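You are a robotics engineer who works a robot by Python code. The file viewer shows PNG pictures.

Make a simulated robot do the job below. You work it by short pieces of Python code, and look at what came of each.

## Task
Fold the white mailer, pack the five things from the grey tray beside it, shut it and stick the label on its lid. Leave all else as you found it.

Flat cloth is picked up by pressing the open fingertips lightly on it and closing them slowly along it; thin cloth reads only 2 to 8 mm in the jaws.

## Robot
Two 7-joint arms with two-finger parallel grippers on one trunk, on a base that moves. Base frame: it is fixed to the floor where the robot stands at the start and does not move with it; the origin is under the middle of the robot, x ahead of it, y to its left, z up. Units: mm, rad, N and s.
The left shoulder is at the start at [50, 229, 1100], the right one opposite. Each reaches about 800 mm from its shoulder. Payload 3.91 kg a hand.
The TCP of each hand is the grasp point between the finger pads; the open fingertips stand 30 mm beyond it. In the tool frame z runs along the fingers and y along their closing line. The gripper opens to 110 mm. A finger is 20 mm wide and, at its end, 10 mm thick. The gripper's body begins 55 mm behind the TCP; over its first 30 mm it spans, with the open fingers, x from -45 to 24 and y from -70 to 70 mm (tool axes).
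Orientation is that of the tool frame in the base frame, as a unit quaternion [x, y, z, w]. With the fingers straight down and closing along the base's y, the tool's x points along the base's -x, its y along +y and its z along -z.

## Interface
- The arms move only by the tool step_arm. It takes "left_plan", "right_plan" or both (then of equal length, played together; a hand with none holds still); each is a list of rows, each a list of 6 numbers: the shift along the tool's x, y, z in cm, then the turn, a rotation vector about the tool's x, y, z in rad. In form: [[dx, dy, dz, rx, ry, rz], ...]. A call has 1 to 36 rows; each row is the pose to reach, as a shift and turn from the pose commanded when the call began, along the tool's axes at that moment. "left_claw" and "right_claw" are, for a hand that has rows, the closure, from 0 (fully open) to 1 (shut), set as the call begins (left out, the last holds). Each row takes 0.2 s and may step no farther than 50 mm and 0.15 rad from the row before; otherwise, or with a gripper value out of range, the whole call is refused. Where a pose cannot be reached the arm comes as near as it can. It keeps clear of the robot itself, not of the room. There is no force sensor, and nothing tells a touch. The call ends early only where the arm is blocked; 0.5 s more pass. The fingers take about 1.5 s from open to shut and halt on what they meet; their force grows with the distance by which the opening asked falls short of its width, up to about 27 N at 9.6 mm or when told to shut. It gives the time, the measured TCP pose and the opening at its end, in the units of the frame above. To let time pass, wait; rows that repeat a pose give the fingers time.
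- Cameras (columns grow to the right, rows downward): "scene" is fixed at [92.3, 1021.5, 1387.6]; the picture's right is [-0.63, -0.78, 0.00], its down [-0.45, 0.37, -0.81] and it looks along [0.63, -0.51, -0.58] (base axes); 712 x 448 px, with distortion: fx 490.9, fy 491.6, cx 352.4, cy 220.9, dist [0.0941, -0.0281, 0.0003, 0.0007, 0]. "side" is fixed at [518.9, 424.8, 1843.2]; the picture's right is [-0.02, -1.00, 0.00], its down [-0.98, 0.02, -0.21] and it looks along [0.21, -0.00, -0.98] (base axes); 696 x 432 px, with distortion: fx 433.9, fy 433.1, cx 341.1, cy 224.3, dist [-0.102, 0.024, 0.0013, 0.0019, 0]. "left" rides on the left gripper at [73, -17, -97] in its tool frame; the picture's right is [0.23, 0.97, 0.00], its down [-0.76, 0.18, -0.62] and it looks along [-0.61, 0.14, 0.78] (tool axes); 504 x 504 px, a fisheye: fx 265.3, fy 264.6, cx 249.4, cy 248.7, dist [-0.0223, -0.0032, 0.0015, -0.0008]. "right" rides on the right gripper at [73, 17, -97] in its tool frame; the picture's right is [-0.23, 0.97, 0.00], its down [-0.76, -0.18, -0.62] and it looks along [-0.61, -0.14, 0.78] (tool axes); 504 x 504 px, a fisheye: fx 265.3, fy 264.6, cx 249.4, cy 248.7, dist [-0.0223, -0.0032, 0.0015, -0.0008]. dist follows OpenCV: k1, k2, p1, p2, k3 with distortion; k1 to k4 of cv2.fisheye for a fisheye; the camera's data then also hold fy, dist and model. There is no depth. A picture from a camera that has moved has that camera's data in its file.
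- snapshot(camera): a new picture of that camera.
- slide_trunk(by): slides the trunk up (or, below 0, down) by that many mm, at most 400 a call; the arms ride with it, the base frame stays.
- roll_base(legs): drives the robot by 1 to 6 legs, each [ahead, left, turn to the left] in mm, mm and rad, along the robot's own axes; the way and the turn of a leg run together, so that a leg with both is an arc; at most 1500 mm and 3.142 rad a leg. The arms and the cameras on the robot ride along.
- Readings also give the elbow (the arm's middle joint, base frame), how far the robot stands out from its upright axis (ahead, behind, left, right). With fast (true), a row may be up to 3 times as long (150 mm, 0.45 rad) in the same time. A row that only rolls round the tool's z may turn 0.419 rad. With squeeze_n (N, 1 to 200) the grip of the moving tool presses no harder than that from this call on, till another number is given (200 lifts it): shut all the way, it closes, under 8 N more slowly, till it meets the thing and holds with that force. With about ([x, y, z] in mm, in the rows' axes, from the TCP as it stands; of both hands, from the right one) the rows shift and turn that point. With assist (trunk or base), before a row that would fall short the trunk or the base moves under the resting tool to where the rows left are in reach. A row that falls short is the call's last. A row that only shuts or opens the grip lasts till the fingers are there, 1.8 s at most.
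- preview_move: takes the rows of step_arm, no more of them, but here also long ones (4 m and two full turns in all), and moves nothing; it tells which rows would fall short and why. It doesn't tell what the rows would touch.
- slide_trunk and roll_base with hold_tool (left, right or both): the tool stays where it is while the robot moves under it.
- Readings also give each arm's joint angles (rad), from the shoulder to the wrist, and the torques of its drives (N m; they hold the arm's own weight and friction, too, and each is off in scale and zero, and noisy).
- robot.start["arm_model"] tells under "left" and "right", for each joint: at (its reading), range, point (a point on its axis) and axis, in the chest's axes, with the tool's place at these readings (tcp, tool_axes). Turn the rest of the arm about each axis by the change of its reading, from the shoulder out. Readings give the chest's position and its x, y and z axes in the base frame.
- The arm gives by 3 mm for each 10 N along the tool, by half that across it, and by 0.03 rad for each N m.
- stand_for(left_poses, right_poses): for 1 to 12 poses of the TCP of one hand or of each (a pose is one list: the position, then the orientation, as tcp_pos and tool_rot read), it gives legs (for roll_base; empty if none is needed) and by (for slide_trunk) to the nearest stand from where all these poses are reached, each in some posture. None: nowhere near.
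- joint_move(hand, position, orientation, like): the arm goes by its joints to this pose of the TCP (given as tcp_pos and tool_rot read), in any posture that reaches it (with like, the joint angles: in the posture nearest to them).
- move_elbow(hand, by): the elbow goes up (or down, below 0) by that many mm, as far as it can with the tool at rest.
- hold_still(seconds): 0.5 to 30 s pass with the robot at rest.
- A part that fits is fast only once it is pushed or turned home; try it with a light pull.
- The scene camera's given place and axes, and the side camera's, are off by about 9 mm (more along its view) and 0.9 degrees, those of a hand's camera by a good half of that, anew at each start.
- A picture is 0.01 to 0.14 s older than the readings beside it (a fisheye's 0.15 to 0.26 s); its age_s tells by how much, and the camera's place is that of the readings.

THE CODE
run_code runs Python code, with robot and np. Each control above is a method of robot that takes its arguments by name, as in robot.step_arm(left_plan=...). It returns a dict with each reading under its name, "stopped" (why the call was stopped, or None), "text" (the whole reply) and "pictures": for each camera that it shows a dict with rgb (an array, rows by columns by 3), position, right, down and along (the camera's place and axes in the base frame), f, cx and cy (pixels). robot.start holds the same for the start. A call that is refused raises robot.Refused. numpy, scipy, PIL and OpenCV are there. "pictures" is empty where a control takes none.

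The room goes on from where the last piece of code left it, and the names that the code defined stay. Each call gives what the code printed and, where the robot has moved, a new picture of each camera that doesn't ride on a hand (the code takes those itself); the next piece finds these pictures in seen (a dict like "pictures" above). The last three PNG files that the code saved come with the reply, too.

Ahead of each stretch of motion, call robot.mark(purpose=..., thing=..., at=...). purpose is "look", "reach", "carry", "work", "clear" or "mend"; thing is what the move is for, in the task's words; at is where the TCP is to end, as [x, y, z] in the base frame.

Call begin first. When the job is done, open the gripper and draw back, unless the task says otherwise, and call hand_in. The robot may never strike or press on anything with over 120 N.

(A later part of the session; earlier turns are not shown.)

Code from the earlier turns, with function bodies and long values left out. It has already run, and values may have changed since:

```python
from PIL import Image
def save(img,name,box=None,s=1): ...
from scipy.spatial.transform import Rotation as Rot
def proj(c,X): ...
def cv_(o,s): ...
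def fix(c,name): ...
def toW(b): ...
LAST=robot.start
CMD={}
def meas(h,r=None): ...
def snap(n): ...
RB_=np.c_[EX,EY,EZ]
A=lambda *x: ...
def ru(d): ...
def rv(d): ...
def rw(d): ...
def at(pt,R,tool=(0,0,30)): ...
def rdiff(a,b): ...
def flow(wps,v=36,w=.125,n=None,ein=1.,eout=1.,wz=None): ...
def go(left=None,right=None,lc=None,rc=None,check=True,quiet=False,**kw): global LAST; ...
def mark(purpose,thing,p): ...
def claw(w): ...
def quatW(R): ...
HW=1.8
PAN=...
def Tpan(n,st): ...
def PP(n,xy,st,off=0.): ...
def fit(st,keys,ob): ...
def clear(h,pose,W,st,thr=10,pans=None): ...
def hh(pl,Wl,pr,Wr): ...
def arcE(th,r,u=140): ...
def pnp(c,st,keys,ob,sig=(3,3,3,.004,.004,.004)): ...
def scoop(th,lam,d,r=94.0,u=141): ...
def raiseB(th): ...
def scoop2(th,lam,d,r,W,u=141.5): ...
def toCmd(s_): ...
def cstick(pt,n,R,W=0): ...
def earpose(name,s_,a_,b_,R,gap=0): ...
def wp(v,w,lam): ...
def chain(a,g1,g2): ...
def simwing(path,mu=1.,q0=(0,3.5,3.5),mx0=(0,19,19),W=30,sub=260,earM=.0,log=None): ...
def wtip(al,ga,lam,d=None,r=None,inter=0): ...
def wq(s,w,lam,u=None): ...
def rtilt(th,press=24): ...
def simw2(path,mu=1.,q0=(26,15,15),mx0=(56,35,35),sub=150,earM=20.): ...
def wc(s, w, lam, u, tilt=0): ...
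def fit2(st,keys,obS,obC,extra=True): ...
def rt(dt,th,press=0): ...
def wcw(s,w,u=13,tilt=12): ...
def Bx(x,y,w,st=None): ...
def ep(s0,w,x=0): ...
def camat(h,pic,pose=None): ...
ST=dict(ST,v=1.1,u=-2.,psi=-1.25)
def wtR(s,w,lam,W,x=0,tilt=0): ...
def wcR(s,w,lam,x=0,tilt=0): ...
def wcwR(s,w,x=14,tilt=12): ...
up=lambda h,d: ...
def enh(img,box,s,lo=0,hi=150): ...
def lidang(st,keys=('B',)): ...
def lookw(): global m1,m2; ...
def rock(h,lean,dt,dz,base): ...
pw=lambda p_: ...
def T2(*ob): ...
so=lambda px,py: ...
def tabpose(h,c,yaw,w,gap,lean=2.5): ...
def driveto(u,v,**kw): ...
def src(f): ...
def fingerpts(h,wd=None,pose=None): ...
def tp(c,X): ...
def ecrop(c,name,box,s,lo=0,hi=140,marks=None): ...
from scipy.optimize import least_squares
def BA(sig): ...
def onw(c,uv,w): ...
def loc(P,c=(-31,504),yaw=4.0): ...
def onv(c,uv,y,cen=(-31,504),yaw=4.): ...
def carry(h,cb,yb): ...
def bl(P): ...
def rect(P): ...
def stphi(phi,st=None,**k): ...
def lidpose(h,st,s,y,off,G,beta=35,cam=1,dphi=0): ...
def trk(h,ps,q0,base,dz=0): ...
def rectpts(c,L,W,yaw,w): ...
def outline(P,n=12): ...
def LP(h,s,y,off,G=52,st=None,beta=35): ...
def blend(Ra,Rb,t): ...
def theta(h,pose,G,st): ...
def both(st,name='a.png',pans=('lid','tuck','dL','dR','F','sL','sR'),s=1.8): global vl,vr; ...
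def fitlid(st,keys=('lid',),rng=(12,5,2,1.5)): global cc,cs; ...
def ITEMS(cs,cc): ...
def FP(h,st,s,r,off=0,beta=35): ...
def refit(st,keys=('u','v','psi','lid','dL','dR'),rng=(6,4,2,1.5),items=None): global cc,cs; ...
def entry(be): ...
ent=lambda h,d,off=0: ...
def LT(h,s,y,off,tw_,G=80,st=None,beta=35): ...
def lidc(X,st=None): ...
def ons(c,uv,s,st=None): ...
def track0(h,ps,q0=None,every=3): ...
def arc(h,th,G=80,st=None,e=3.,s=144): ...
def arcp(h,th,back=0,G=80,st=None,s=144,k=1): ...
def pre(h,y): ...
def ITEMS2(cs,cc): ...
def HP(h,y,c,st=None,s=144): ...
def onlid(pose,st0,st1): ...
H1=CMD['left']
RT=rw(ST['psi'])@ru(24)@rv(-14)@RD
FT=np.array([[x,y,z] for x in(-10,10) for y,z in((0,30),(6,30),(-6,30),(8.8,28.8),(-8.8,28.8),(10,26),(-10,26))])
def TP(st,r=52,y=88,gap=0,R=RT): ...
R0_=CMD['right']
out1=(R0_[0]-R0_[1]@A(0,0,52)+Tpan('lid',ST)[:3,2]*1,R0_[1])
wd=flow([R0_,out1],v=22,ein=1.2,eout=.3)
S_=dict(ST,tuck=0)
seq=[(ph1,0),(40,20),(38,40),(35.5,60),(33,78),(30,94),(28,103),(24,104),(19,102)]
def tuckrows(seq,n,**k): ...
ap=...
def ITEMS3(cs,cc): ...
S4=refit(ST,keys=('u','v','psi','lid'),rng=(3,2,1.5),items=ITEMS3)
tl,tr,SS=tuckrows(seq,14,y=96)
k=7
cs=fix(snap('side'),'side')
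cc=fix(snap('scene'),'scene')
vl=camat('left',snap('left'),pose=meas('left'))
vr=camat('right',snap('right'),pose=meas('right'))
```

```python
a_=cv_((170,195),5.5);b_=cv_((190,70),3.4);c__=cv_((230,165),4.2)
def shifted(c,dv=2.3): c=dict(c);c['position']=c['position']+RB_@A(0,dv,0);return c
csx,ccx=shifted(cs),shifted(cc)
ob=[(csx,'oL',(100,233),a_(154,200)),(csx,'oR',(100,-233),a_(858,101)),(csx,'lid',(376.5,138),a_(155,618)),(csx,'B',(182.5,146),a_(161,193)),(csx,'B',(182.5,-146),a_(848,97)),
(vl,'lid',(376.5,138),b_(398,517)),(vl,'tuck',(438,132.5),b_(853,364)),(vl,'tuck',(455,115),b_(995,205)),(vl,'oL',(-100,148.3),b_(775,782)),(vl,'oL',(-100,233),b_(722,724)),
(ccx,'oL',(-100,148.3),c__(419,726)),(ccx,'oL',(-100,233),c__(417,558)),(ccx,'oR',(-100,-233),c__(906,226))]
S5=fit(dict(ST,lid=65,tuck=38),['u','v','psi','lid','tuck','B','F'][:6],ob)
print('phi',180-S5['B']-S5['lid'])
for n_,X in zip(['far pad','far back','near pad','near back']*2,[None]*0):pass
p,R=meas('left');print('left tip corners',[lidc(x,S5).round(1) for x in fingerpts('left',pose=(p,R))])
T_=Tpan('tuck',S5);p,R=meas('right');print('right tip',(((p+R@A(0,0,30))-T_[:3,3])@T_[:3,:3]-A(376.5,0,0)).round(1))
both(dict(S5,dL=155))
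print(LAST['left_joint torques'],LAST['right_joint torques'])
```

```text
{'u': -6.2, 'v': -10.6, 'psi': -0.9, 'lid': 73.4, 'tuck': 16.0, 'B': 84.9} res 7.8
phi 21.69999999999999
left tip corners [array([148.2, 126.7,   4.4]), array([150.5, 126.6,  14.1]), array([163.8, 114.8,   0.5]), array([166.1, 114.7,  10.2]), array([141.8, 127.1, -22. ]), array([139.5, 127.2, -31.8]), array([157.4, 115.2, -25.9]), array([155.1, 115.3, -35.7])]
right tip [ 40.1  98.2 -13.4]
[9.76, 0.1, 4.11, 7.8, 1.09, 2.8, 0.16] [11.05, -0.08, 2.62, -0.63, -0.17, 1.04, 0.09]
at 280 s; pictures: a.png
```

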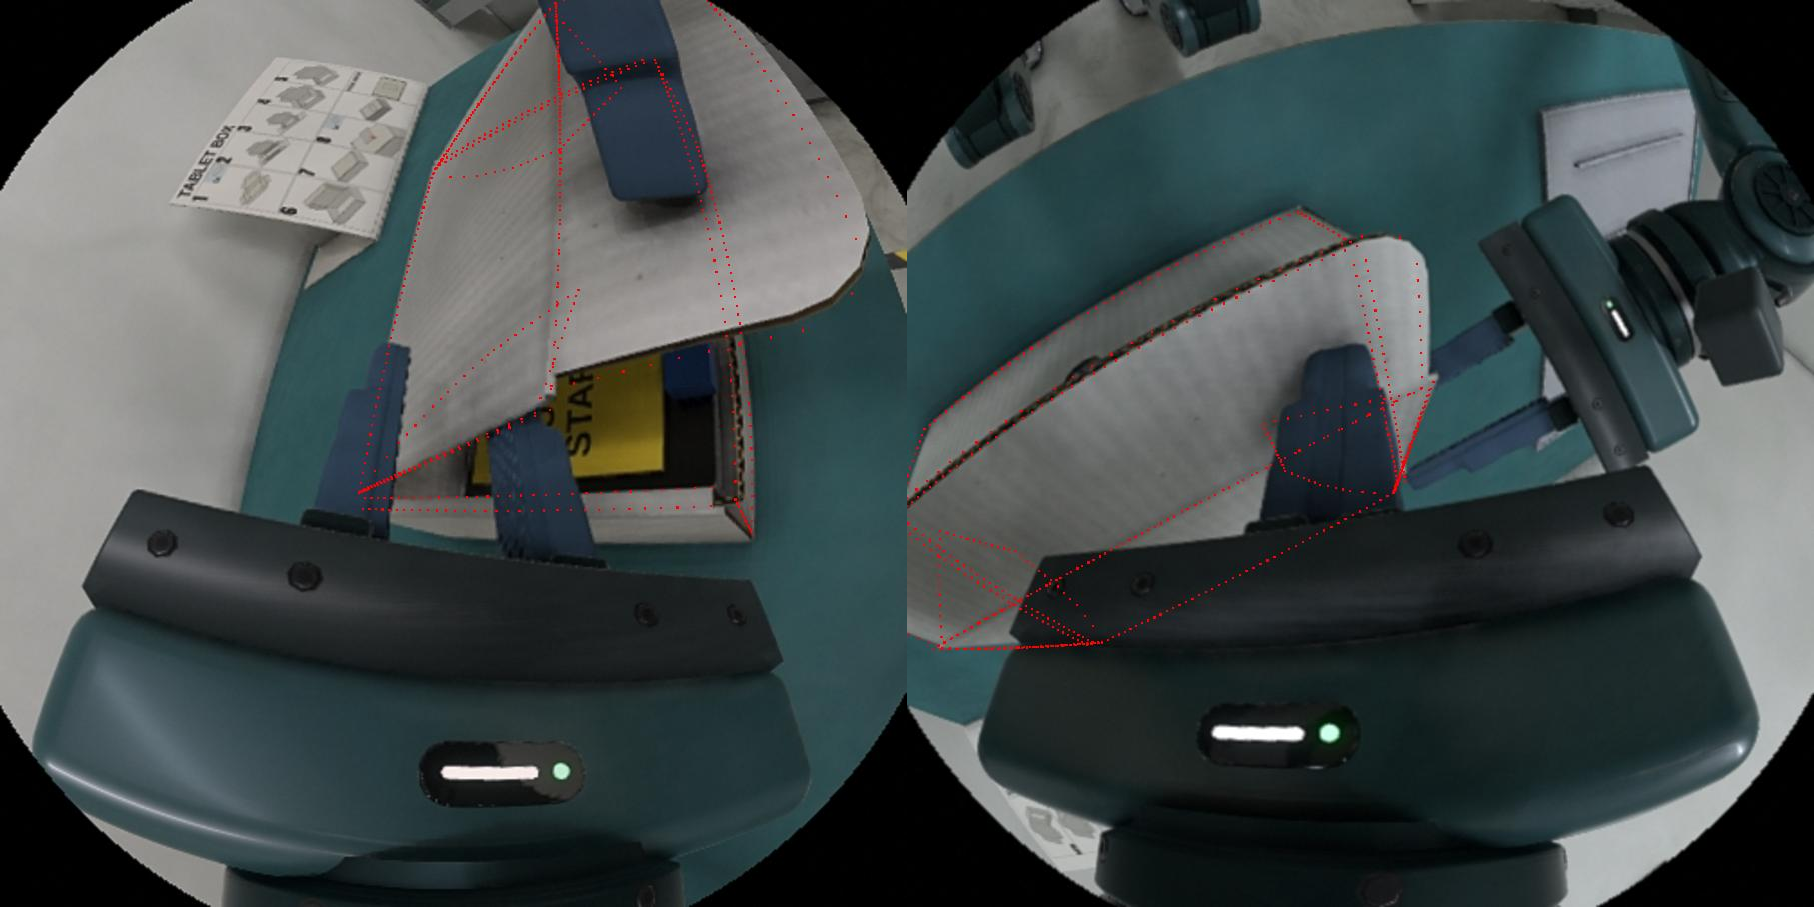

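```python
_Tpan0=Tpan
def Tpan(n,st):
    par,h,_=PAN[n]
    if par is None:
        T_=np.eye(4);Rz=rw(st.get('psi',0));Rt=rv(-st.get('pit',0))@ru(st.get('rol',0));p=A(-99,0,0)
        T_[:3,:3]=Rz@Rt;T_[:3,3]=A(st.get('u',0),st.get('v',0),HW+st.get('dz',0))+Rz@(p-Rt@p);return T_
    k,c_,g=h;a_=st.get(n,0)
    R=rv(-g*a_) if k=='u' else ru(g*a_);p=A(c_,0,0) if k=='u' else A(0,c_,0)
    T_=np.eye(4);T_[:3,:3]=R;T_[:3,3]=p-R@p;return Tpan(par,st)@T_
def fit2(st,keys,ob):
    def f(x):
        s_=dict(st,**dict(zip(keys,x)));return np.concatenate([(proj(c,toW(PP(n,xy,s_,o)))[0]-uv)*(np.linalg.norm(toW(PP(n,xy,s_))-c['position'])/c['f']) for c,n,xy,uv,o in ob])
    r=least_squares(f,[st.get(k,0) for k in keys]);s_=dict(st,**{k:round(float(x),1) for k,x in zip(keys,r.x)});print({k:s_[k] for k in keys},'res mm',r.fun.reshape(-1,2).round(1).tolist());return s_
ob2=[o+(-.7,) for o in ob]
S5=fit2(dict(ST,lid=65,tuck=30,pit=0,rol=0,dz=0),['u','v','psi','lid','tuck','pit','rol','dz'],ob2)
print('phi',180-S5['B']-S5['lid'])
p,R=meas('left');print('left tip corners',[lidc(x,S5).round(1) for x in fingerpts('left',pose=(p,R))])
T_=Tpan('tuck',S5);p,R=meas('right');print('right tip',(((p+FT@R.T)-T_[:3,3])@T_[:3,:3]-A(376.5,0,0)).round(1)[[0,1,2,7,8,9]])
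ecrop(vr,'a.png',(0,90,340,380),3.1,hi=190)
ecrop(cs,'b.png',(180,200,345,260),6.5,lo=20,hi=140)
```

```text
{'u': -5.4, 'v': -5.8, 'psi': -0.4, 'lid': 72.2, 'tuck': 19.5, 'pit': 0.5, 'rol': 1.7, 'dz': -4.1} res mm [[-0.5, 0.3], [0.5, 2.1], [3.5, -2.6], [-0.5, -3.1], [0.9, -1.5], [-1.7, -0.1], [4.4, -0.0], [-0.4, -0.8], [1.6, 3.8], [0.4, 0.7], [0.3, 0.6], [0.5, 2.0], [-0.5, -2.7]]
phi 22.299999999999997
left tip corners [array([145.8, 126.2,   5.3]), array([148.1, 125.9,  15. ]), array([161.6, 114.7,   1.1]), array([163.9, 114.4,  10.8]), array([139.5, 127.1, -21.2]), array([137.2, 127.4, -30.9]), array([155.3, 115.6, -25.3]), array([153. , 115.9, -35.1])]
right tip [[ 28.   99.  -17.6]
 [ 28.3 104.5 -19.9]
 [ 27.7  93.5 -15.2]
 [ 47.2 100.2 -12.2]
 [ 47.5 105.7 -14.5]
 [ 46.9  94.7  -9.8]]
at 280 s; pictures: a.png, b.png
```

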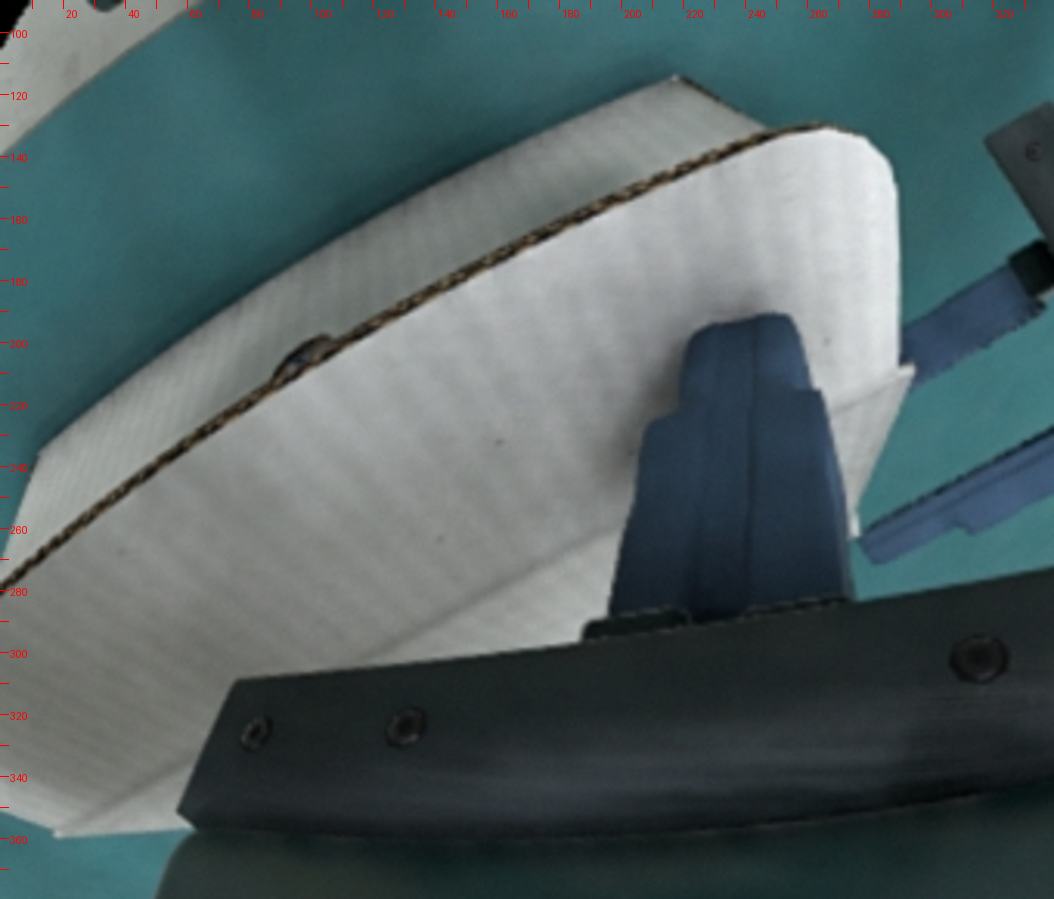

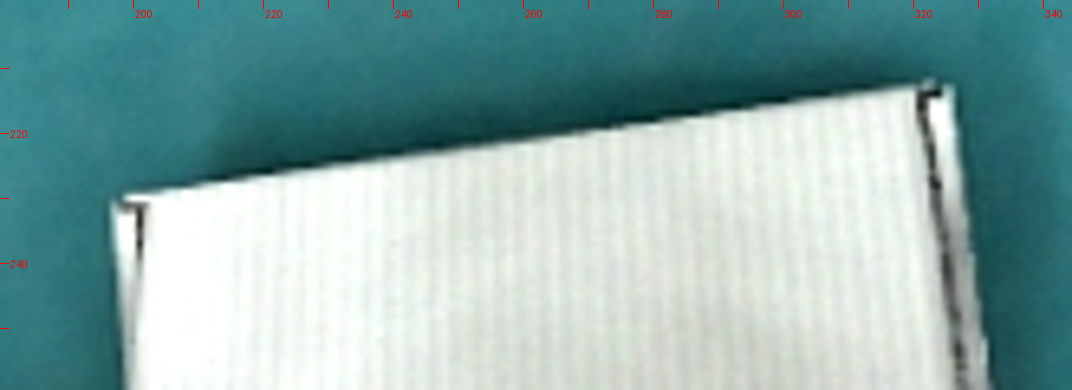

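```python
d_=cv_((0,90),3.1)
for n,o in[('lid FL',[(vl,b_(398,517)),(vr,d_(913,368)),(csx,a_(155,618))]),('lid FL hands',[(vl,b_(398,517)),(vr,d_(913,368))]),('lid FR',[(vr,d_(54,834)),(csx,a_(888,517))]),
 ('tuck 455,115',[(vl,b_(995,205)),(vr,d_(826,124))]),('tuck 438',[(vl,b_(853,364)),(vr,d_(897,190)),(ccx,c__(525,419))]),('box FL bottom',[(vl,b_(775,782)),(vr,d_(680,75)),(ccx,c__(419,726))]),('box FL top',[(vl,b_(722,724)),(ccx,c__(417,558))])]:
    print(n,T2(*o))
print('hinge L,R',onw(csx,a_(176,198),87),onw(csx,a_(832,104),87))
print('wall back corners',onw(csx,a_(152,200),88),onw(csx,a_(861,100),88))
p,R=meas('left');print([x.round(1) for x in fingerpts('left',pose=(p,R))])
p,R=meas('right');print((p+FT@R.T).round(1)[[0,2,7,9]])
```

```text
lid FL (array([-82.2, 129.5, 160.5]), [array([1.9, 3.1]), array([1.7, 1.8]), array([0.8, 0.2])])
lid FL hands (array([-82.3, 128.6, 160.1]), [array([3. , 1.3]), array([0.3, 1.8])])
lid FR (array([ -82.2, -144.7,  155.7]), [array([-1.5, -0.4]), array([-0.5, -0.6])])
tuck 455,115 (array([-157.9,  111.3,  170.9]), [array([-0.3, -0.1]), array([ 0. , -0.2])])
tuck 438 (array([-138.8,  124.1,  166.2]), [array([3.2, 1.8]), array([-2.4, -2. ]), array([-1.1, -1.5])])
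box FL bottom (array([-103.3,  141.1,   -0.8]), [array([0.3, 1.3]), array([0.1, 1.3]), array([0.9, 0.2])])
box FL top (array([-105.5,  141.6,   90. ]), [array([-0.5,  0.6]), array([ 0.3, -0. ])])
hinge L,R [ 94.77  130.514  87.   ] [  93.75  -146.702   87.   ]
wall back corners [ 95.192 140.42   88.   ] [  93.416 -158.908   88.   ]
[array([-37.1, 116.6, 135.7]), array([-42.9, 116.6, 127.5]), array([-50.3, 104.9, 145.1]), array([-56.1, 104.9, 136.9]), array([-21.4, 116.8, 157.9]), array([-15.6, 116.8, 166.1]), array([-34.6, 105. , 167.3]), array([-28.9, 105.1, 175.4])]
[[-107.4   88.6  176.3]
 [-107.2   83.2  173.8]
 [-126.8   90.1  171.7]
 [-126.6   84.7  169.2]]
at 280 s; pictures: none, as the robot has not moved
```

```python
ST.update(u=-5.2,v=-9,psi=-.35,B=88.3,lid=69.4,tuck=13.5,dL=175,dR=88)
p,R=meas('left');nt=np.mean(fingerpts('left',pose=(p,R))[[0,2]],0);print('near pad tip in lid',lidc(nt).round(1))
T_=Tpan('tuck',ST);p,R=meas('right');print('right tip',(((p+FT@R.T)-T_[:3,3])@T_[:3,:3]-A(376.5,0,0)).round(1)[[0,2,7,9]])
s_n,y_n,_=lidc(nt)
S29=stphi(29,tuck=42)
HL=LP('left',s_n,y_n,1.5,0,S29);print(HL[0].round(1),CMD['left'][0].round(1),rdiff(HL[1],CMD['left'][1]))
for t in(36,40,44,48): print(t,TP(stphi(29,tuck=t),r=48,y=99)[0].round(1),CMD['right'][0].round(1))
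```

```text
near pad tip in lid [151.1 119.5   2.4]
right tip [[ 27.1  97.  -13.4]
 [ 26.5  91.6 -11. ]
 [ 45.6  98.4  -5.9]
 [ 45.   92.9  -3.5]]
[-50.8 135.4 165.5] [-51.3 135.9 164.9] 0.10688149599540298
36 [-128.1   78.7  205. ] [-122.8   77.   197.2]
40 [-127.7   78.7  200.9] [-122.8   77.   197.2]
44 [-127.3   78.7  197.6] [-122.8   77.   197.2]
48 [-126.8   78.7  194.9] [-122.8   77.   197.2]
at 280 s; pictures: none, as the robot has not moved
```

```python
Rr=TP(stphi(29,tuck=45),r=46,y=99)
mark('mend','mailer lid',HL[0])
go(flow([CMD['left'],HL],n=3),flow([CMD['right'],Rr],n=3),lc=1,squeeze_n=22)
both(stphi(29,tuck=45))
```

```text
left 3 rows; step [0.523 0.057] | right 3 rows; step [1.602 0.   ] | every row is in reach
left tcp [-51.7 134.7 160.9] err [-1.  -0.7 -4.6] rot err [ 0.008  0.011 -0.01 ] w 8.4 q [ 0.09  0.58 -0.3   2.36  1.08 -0.91  1.67] elb [-347.  453.   70.]
right tcp [-123.7   80.1  201. ] err [1.5 1.4 3.5] rot err [ 0.009 -0.021  0.004] w 0.2 q [ 1.97  0.46 -1.77  2.33 -1.73  0.99 -1.15] elb [-126. -289.  436.]
t 280.9 stopped None chest [-440.   61.  328.]
at 281 s; pictures: scene, side, a.png
```

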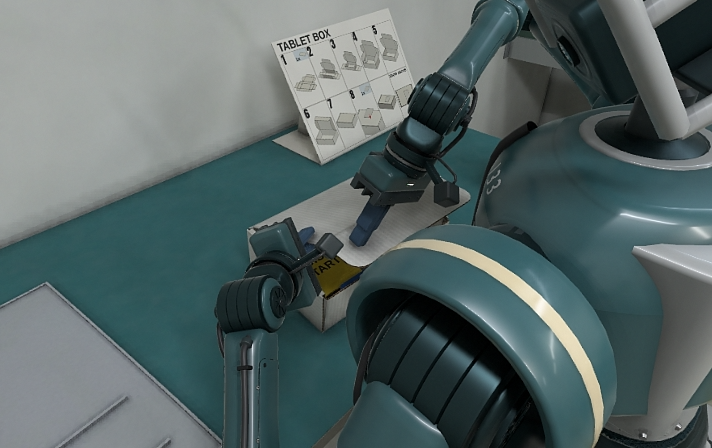

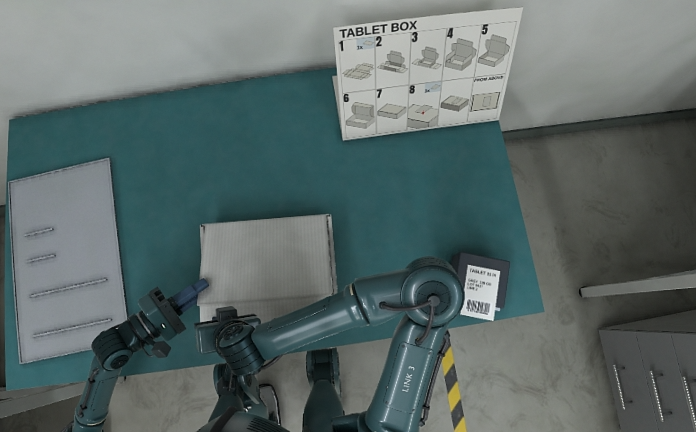

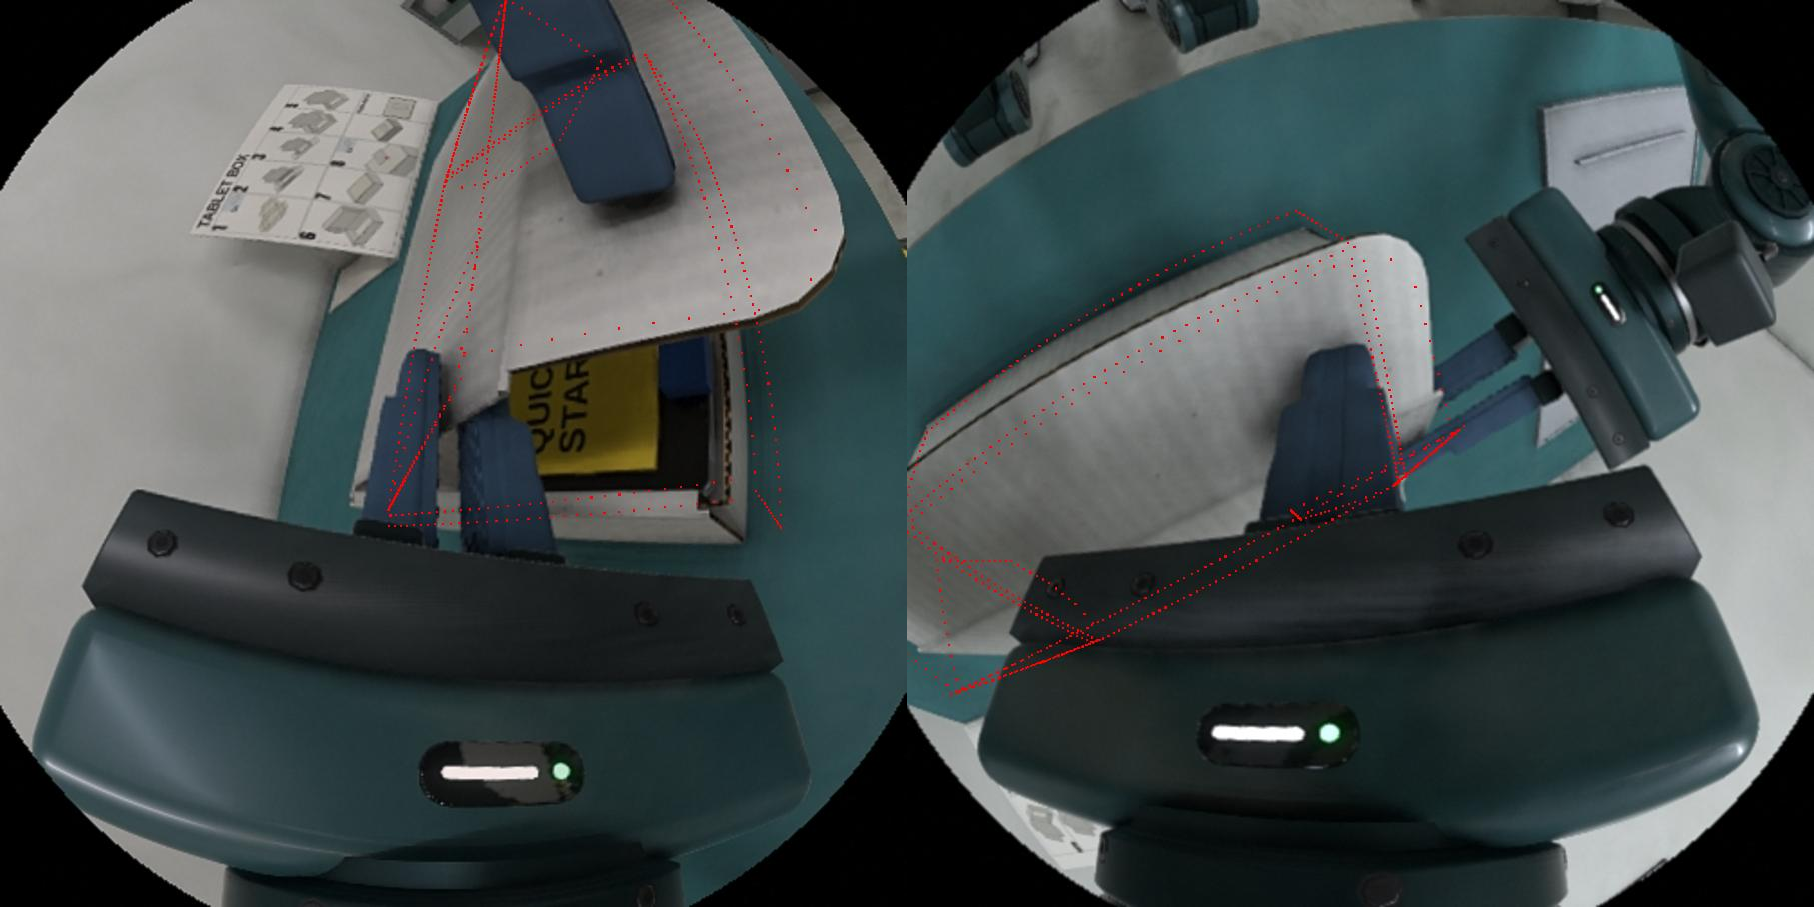

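```python
cs=fix(snap('side'),'side');cc=fix(snap('scene'),'scene');csx,ccx=shifted(cs),shifted(cc)
vl=camat('left',snap('left'),pose=meas('left'));vr=camat('right',snap('right'),pose=meas('right'))
def panel(ims,name):
    H_=max(i.shape[0] for i in ims);save(np.hstack([np.pad(i,((0,H_-i.shape[0]),(0,0),(0,0))) for i in ims]),name)
ecrop(cs,'t1.jpg',(170,195,360,345),5.5,hi=210);ecrop(cc,'t2.jpg',(230,165,480,345),4.2,hi=220)
panel([np.array(Image.open(f)) for f in('t1.jpg','t2.jpg')],'a.png')
ecrop(vl,'b.png',(190,70,500,320),3.4,hi=190)
ecrop(vr,'c.png',(0,90,340,380),3.1,hi=190)
print(LAST['left_joint torques'],LAST['right_joint torques'])
```

```text
[10.46, 1.1, 7.14, 6.27, 0.13, 3.75, 0.26] [10.51, -1.35, 2.91, 3.3, 0.98, 0.07, 0.15]
at 281 s; pictures: b.png, c.png
```

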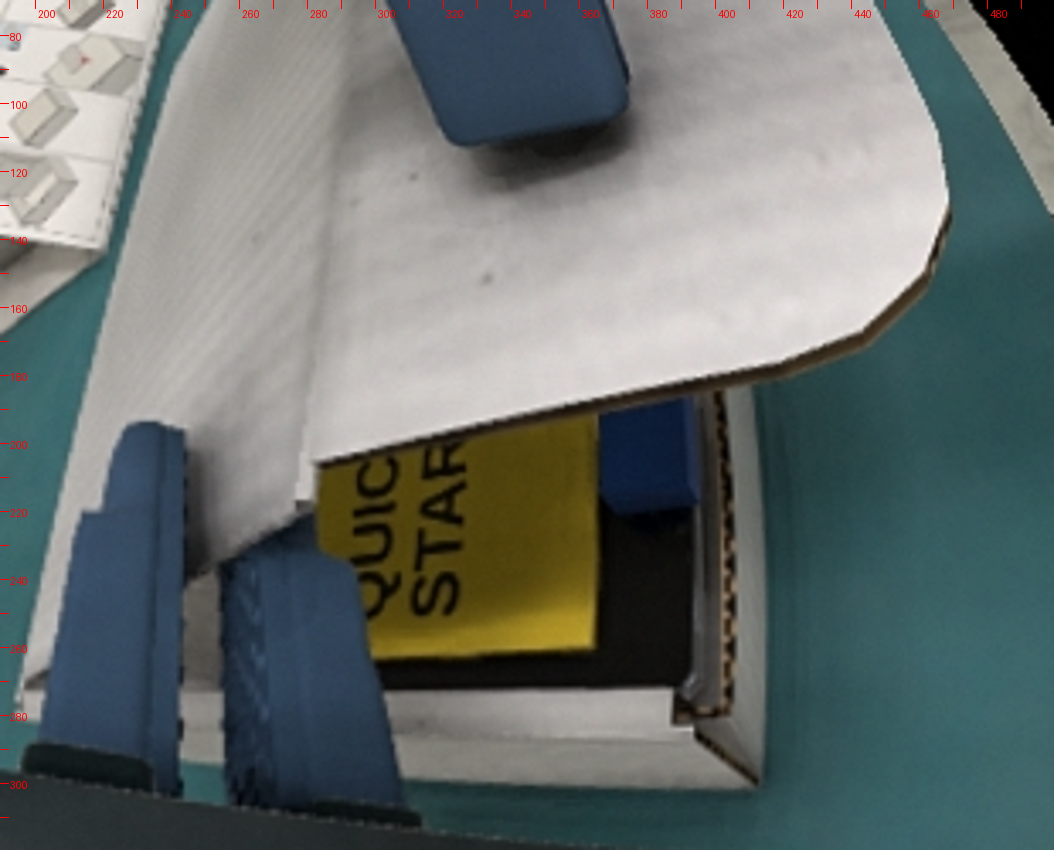

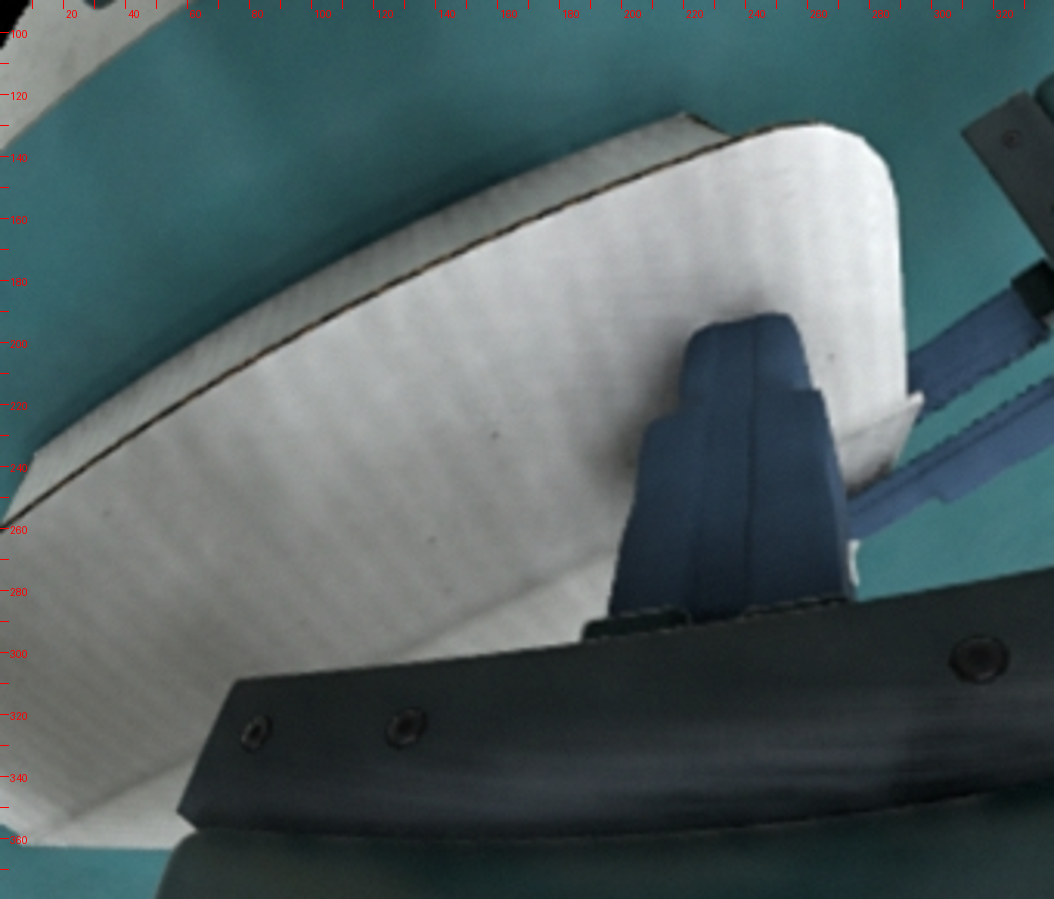

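```python
ecrop(cs,'a.png',(170,195,360,345),5.5,hi=210);ecrop(cc,'b.png',(230,165,480,345),4.2,hi=220)
```

```text
at 281 s; pictures: a.png, b.png
```

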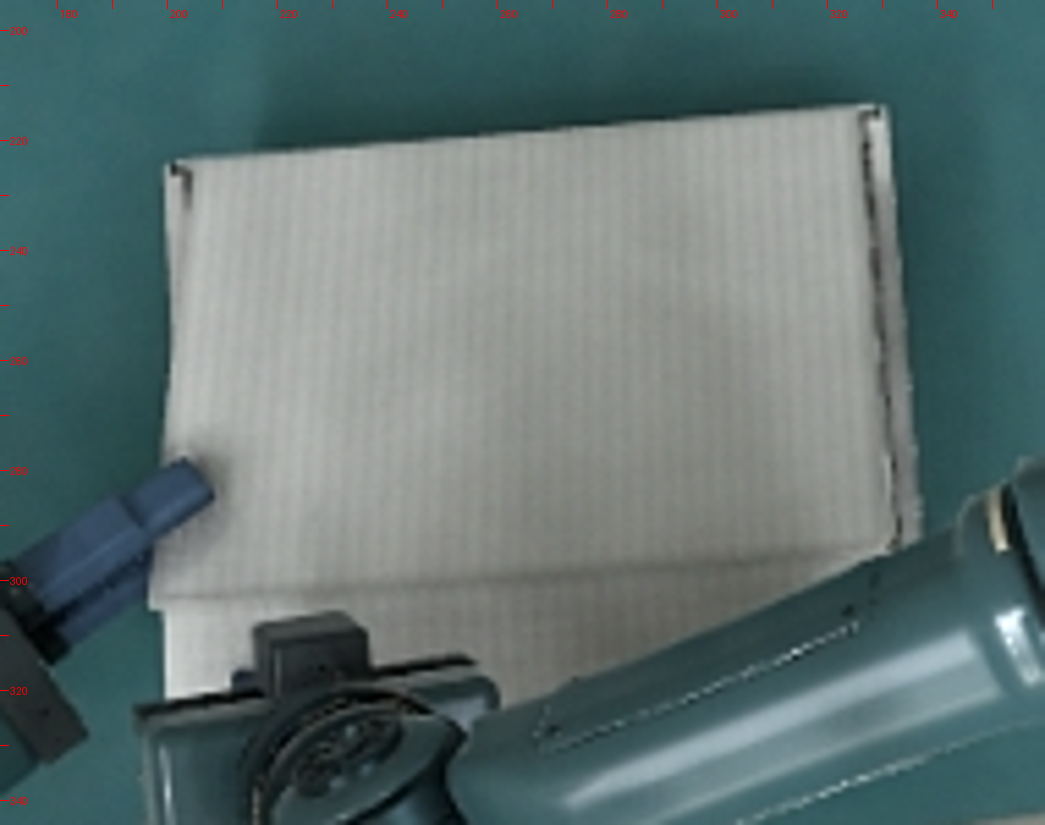

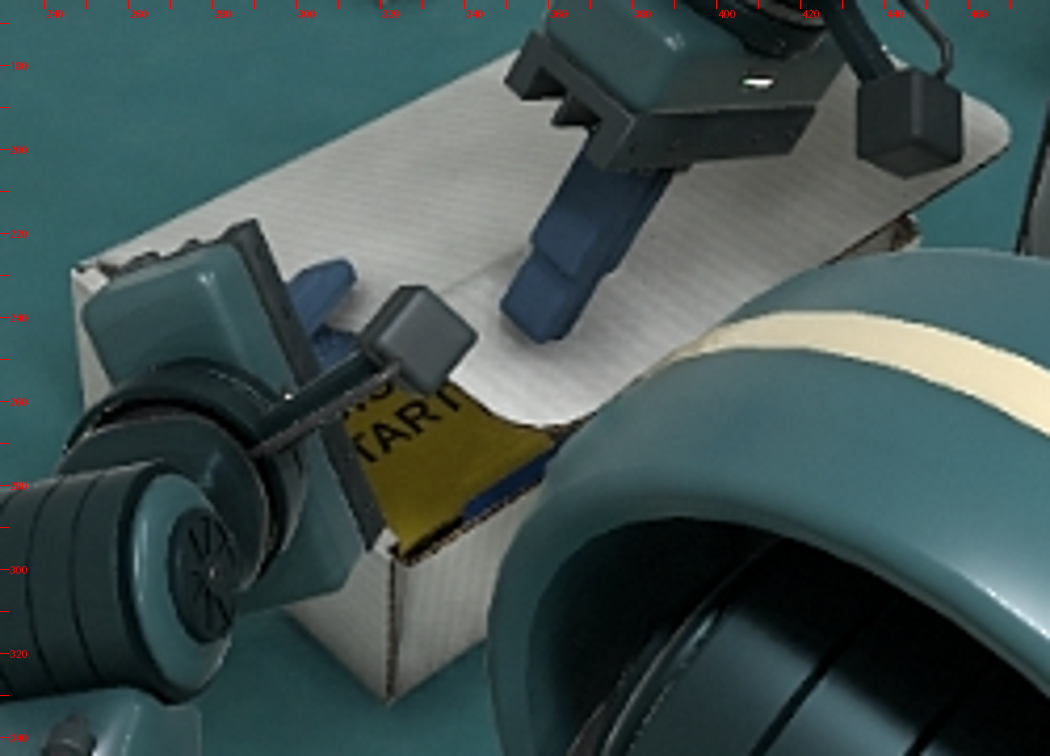

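```python
for n,o in[('lid FL',[(vl,b_(312,503)),(vr,d_(922,393)),(csx,a_(149,607))]),('tuck 455,115',[(vl,b_(948,205)),(vr,d_(822,121))]),
 ('box FL bottom',[(vl,b_(758,786)),(vr,d_(686,112)),(ccx,c__(389,702))]),('box FL top',[(vl,b_(693,728)),(ccx,c__(393,549))]),('box BL top',[(vl,b_(16,712)),(ccx,c__(72,267)),(csx,a_(166,166))]),('box BL top fixed',[(ccx,c__(72,267)),(csx,a_(166,166))]),
 ('box FR top',[(ccx,c__(918,236)),(csx,a_(921,545))])]:
    print(n,T2(*o))
print('BR top',onw(csx,a_(887,106),88),onw(csx,a_(887,106),100),'FR bottom',onw(vr,d_(33,457),1))
p,R=meas('right');print((p+FT@R.T).round(1)[[0,2,7,9]])
```

```text
lid FL (array([-78.5, 130.9, 167.1]), [array([-2.7,  1.4]), array([-0.9, -0.2]), array([0.1, 0.4])])
tuck 455,115 (array([-153.2,  118.6,  164.6]), [array([0.1, 0. ]), array([-0. ,  0.1])])
box FL bottom (array([-86. , 142.8,   1.4]), [array([1. , 0.2]), array([-0.3,  0.4]), array([-0.4, -0.2])])
box FL top (array([-95.7, 143.9,  89.4]), [array([-0.5,  0.5]), array([0.3, 0. ])])
box BL top (array([105.5, 128.7, 102.2]), [array([-0.4,  1.1]), array([ 0.7, -0. ]), array([ 0.1, -0.2])])
box BL top fixed (array([105.5, 129.5, 102.4]), [array([0.3, 0.1]), array([-0.2, -0.2])])
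box FR top (array([-100.2, -161.3,   65.6]), [array([-5.5, -1. ]), array([2.7, 3.6])])
BR top [  89.261 -169.259   88.   ] [  86.42 -169.05  100.  ] FR bottom [-105.324 -153.459    1.   ]
[[-106.6   91.6  177.1]
 [-106.4   86.2  174.6]
 [-125.9   93.2  172.3]
 [-125.7   87.7  169.8]]
at 281 s; pictures: none, as the robot has not moved
```

```python
pts=[('oL',(-100,148.3),-1.3,(-86,142.8,1.4)),('oL',(-100,233),-1.3,(-95.7,143.9,89.4)),('oL',(100,233),-1.3,(105.5,129,102.3)),('oR',(-100,-148.3),-1.3,(-105.3,-153.5,1)),('oR',(100,-233),-1.3,(87,-169,100)),('lid',(376.5,138),-1,(-78.5,130.9,167.1)),('tuck',(455,115),-1,(-153.2,118.6,164.6))]
keys=['u','v','psi','pit','lid','tuck']
f=lambda x:np.concatenate([PP(n,xy,dict(ST,**dict(zip(keys,x))),o)-np.array(X) for n,xy,o,X in pts])
r_=least_squares(f,[3,-11,-3.7,4,68,22]);print(dict(zip(keys,r_.x.round(1))),r_.fun.reshape(-1,3).round(1))
S6=dict(ST,**dict(zip(keys,r_.x)),dL=178)
p,R=meas('left');print('left tip centre',lidc(p+R@A(0,0,30),S6).round(1),'rot mismatch',Rot.from_matrix(R@LP('left',150,120,0,0,S6)[1].T).as_rotvec(degrees=True).round(1))
T_=Tpan('tuck',S6);p,R=meas('right');print('right tip',(((p+FT@R.T)-T_[:3,3])@T_[:3,:3]-A(376.5,0,0)).round(1)[[0,2,7,9]])
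both(S6)
```

```text
{'u': np.float64(3.1), 'v': np.float64(-12.1), 'psi': np.float64(-3.9), 'pit': np.float64(4.5), 'lid': np.float64(67.6), 'tuck': np.float64(21.3)} [[-0.6  1.2  0.3]
 [ 2.6  0.5 -3.2]
 [ 0.3  1.9 -0.6]
 [-1.5 -1.   0.7]
 [-1.5  1.4  1.7]
 [ 3.1  0.7 -0.3]
 [-2.4 -4.6 -0. ]]
left tip centre [151.8 119.1  -0.6] rot mismatch [ 0.9 10.   3. ]
right tip [[ 27.7  96.  -12.1]
 [ 27.2  90.6  -9.6]
 [ 47.3  96.2  -7.8]
 [ 46.8  90.8  -5.3]]
at 281 s; pictures: a.png
```

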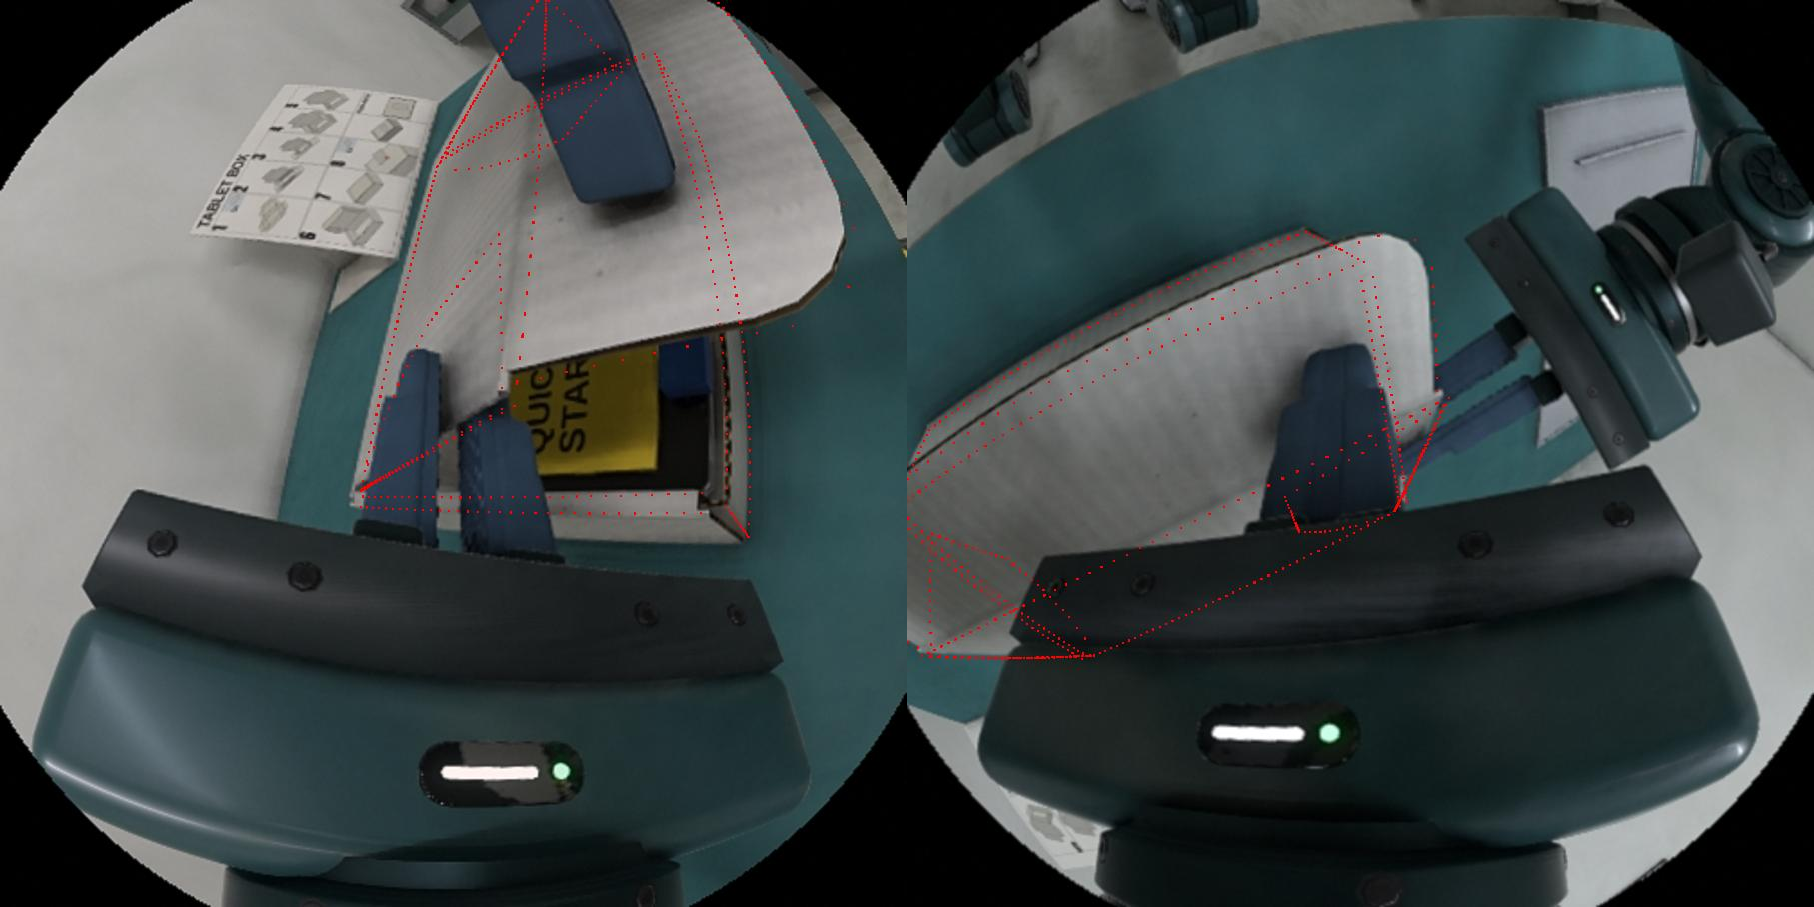

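```python
RT=CMD['right'][1]
rows=flow([CMD['right']]+[TP(dict(S6,tuck=t),r=r_,y=97,R=RT) for t,r_ in((23,48),(30,58),(42,61),(52,62),(62,62))],v=12,ein=1,eout=1)
print([round(hh(CMD['left'],8,p,0)) for p in rows])
mark('work','mailer tuck flap',TP(dict(S6,tuck=102),r=58,y=97,R=RT)[0])
go([CMD['left']],rows,lc=1,squeeze_n=200)
def look():
    global cs,cc,csx,ccx,vl,vr
    cs=fix(snap('side'),'side');cc=fix(snap('scene'),'scene');csx,ccx=shifted(cs),shifted(cc)
    vl=camat('left',snap('left'),pose=meas('left'));vr=camat('right',snap('right'),pose=meas('right'))
look()
ecrop(cs,'a.png',(170,195,360,345),5.5,hi=210);ecrop(cc,'b.png',(230,165,480,345),4.2,hi=220);ecrop(vl,'c.png',(190,70,500,320),3.4,hi=190)
```

```text
[29, 27, 26, 25, 25, 25]
left 6 rows; step [0. 0.] | right 6 rows; step [11.041  0.   ] | every row is in reach
left tcp [-48.9 135.9 163. ] err [ 1.9  0.5 -2.5] rot err [ 0.007  0.004 -0.001] w 5.5 q [ 0.09  0.58 -0.3   2.36  1.08 -0.91  1.67] elb [-346.  456.   71.]
right tcp [-137.5   81.9  159.3] err [-0.5 -0.3  2.3] rot err [ 0.007 -0.015  0.007] w 0.2 q [ 1.9   0.4  -1.86  2.36 -1.92  0.97 -1.02] elb [-115. -274.  417.]
t 282.4 stopped None chest [-439.   62.  329.]
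at 282 s; pictures: scene, side, a.png, b.png, c.png
```

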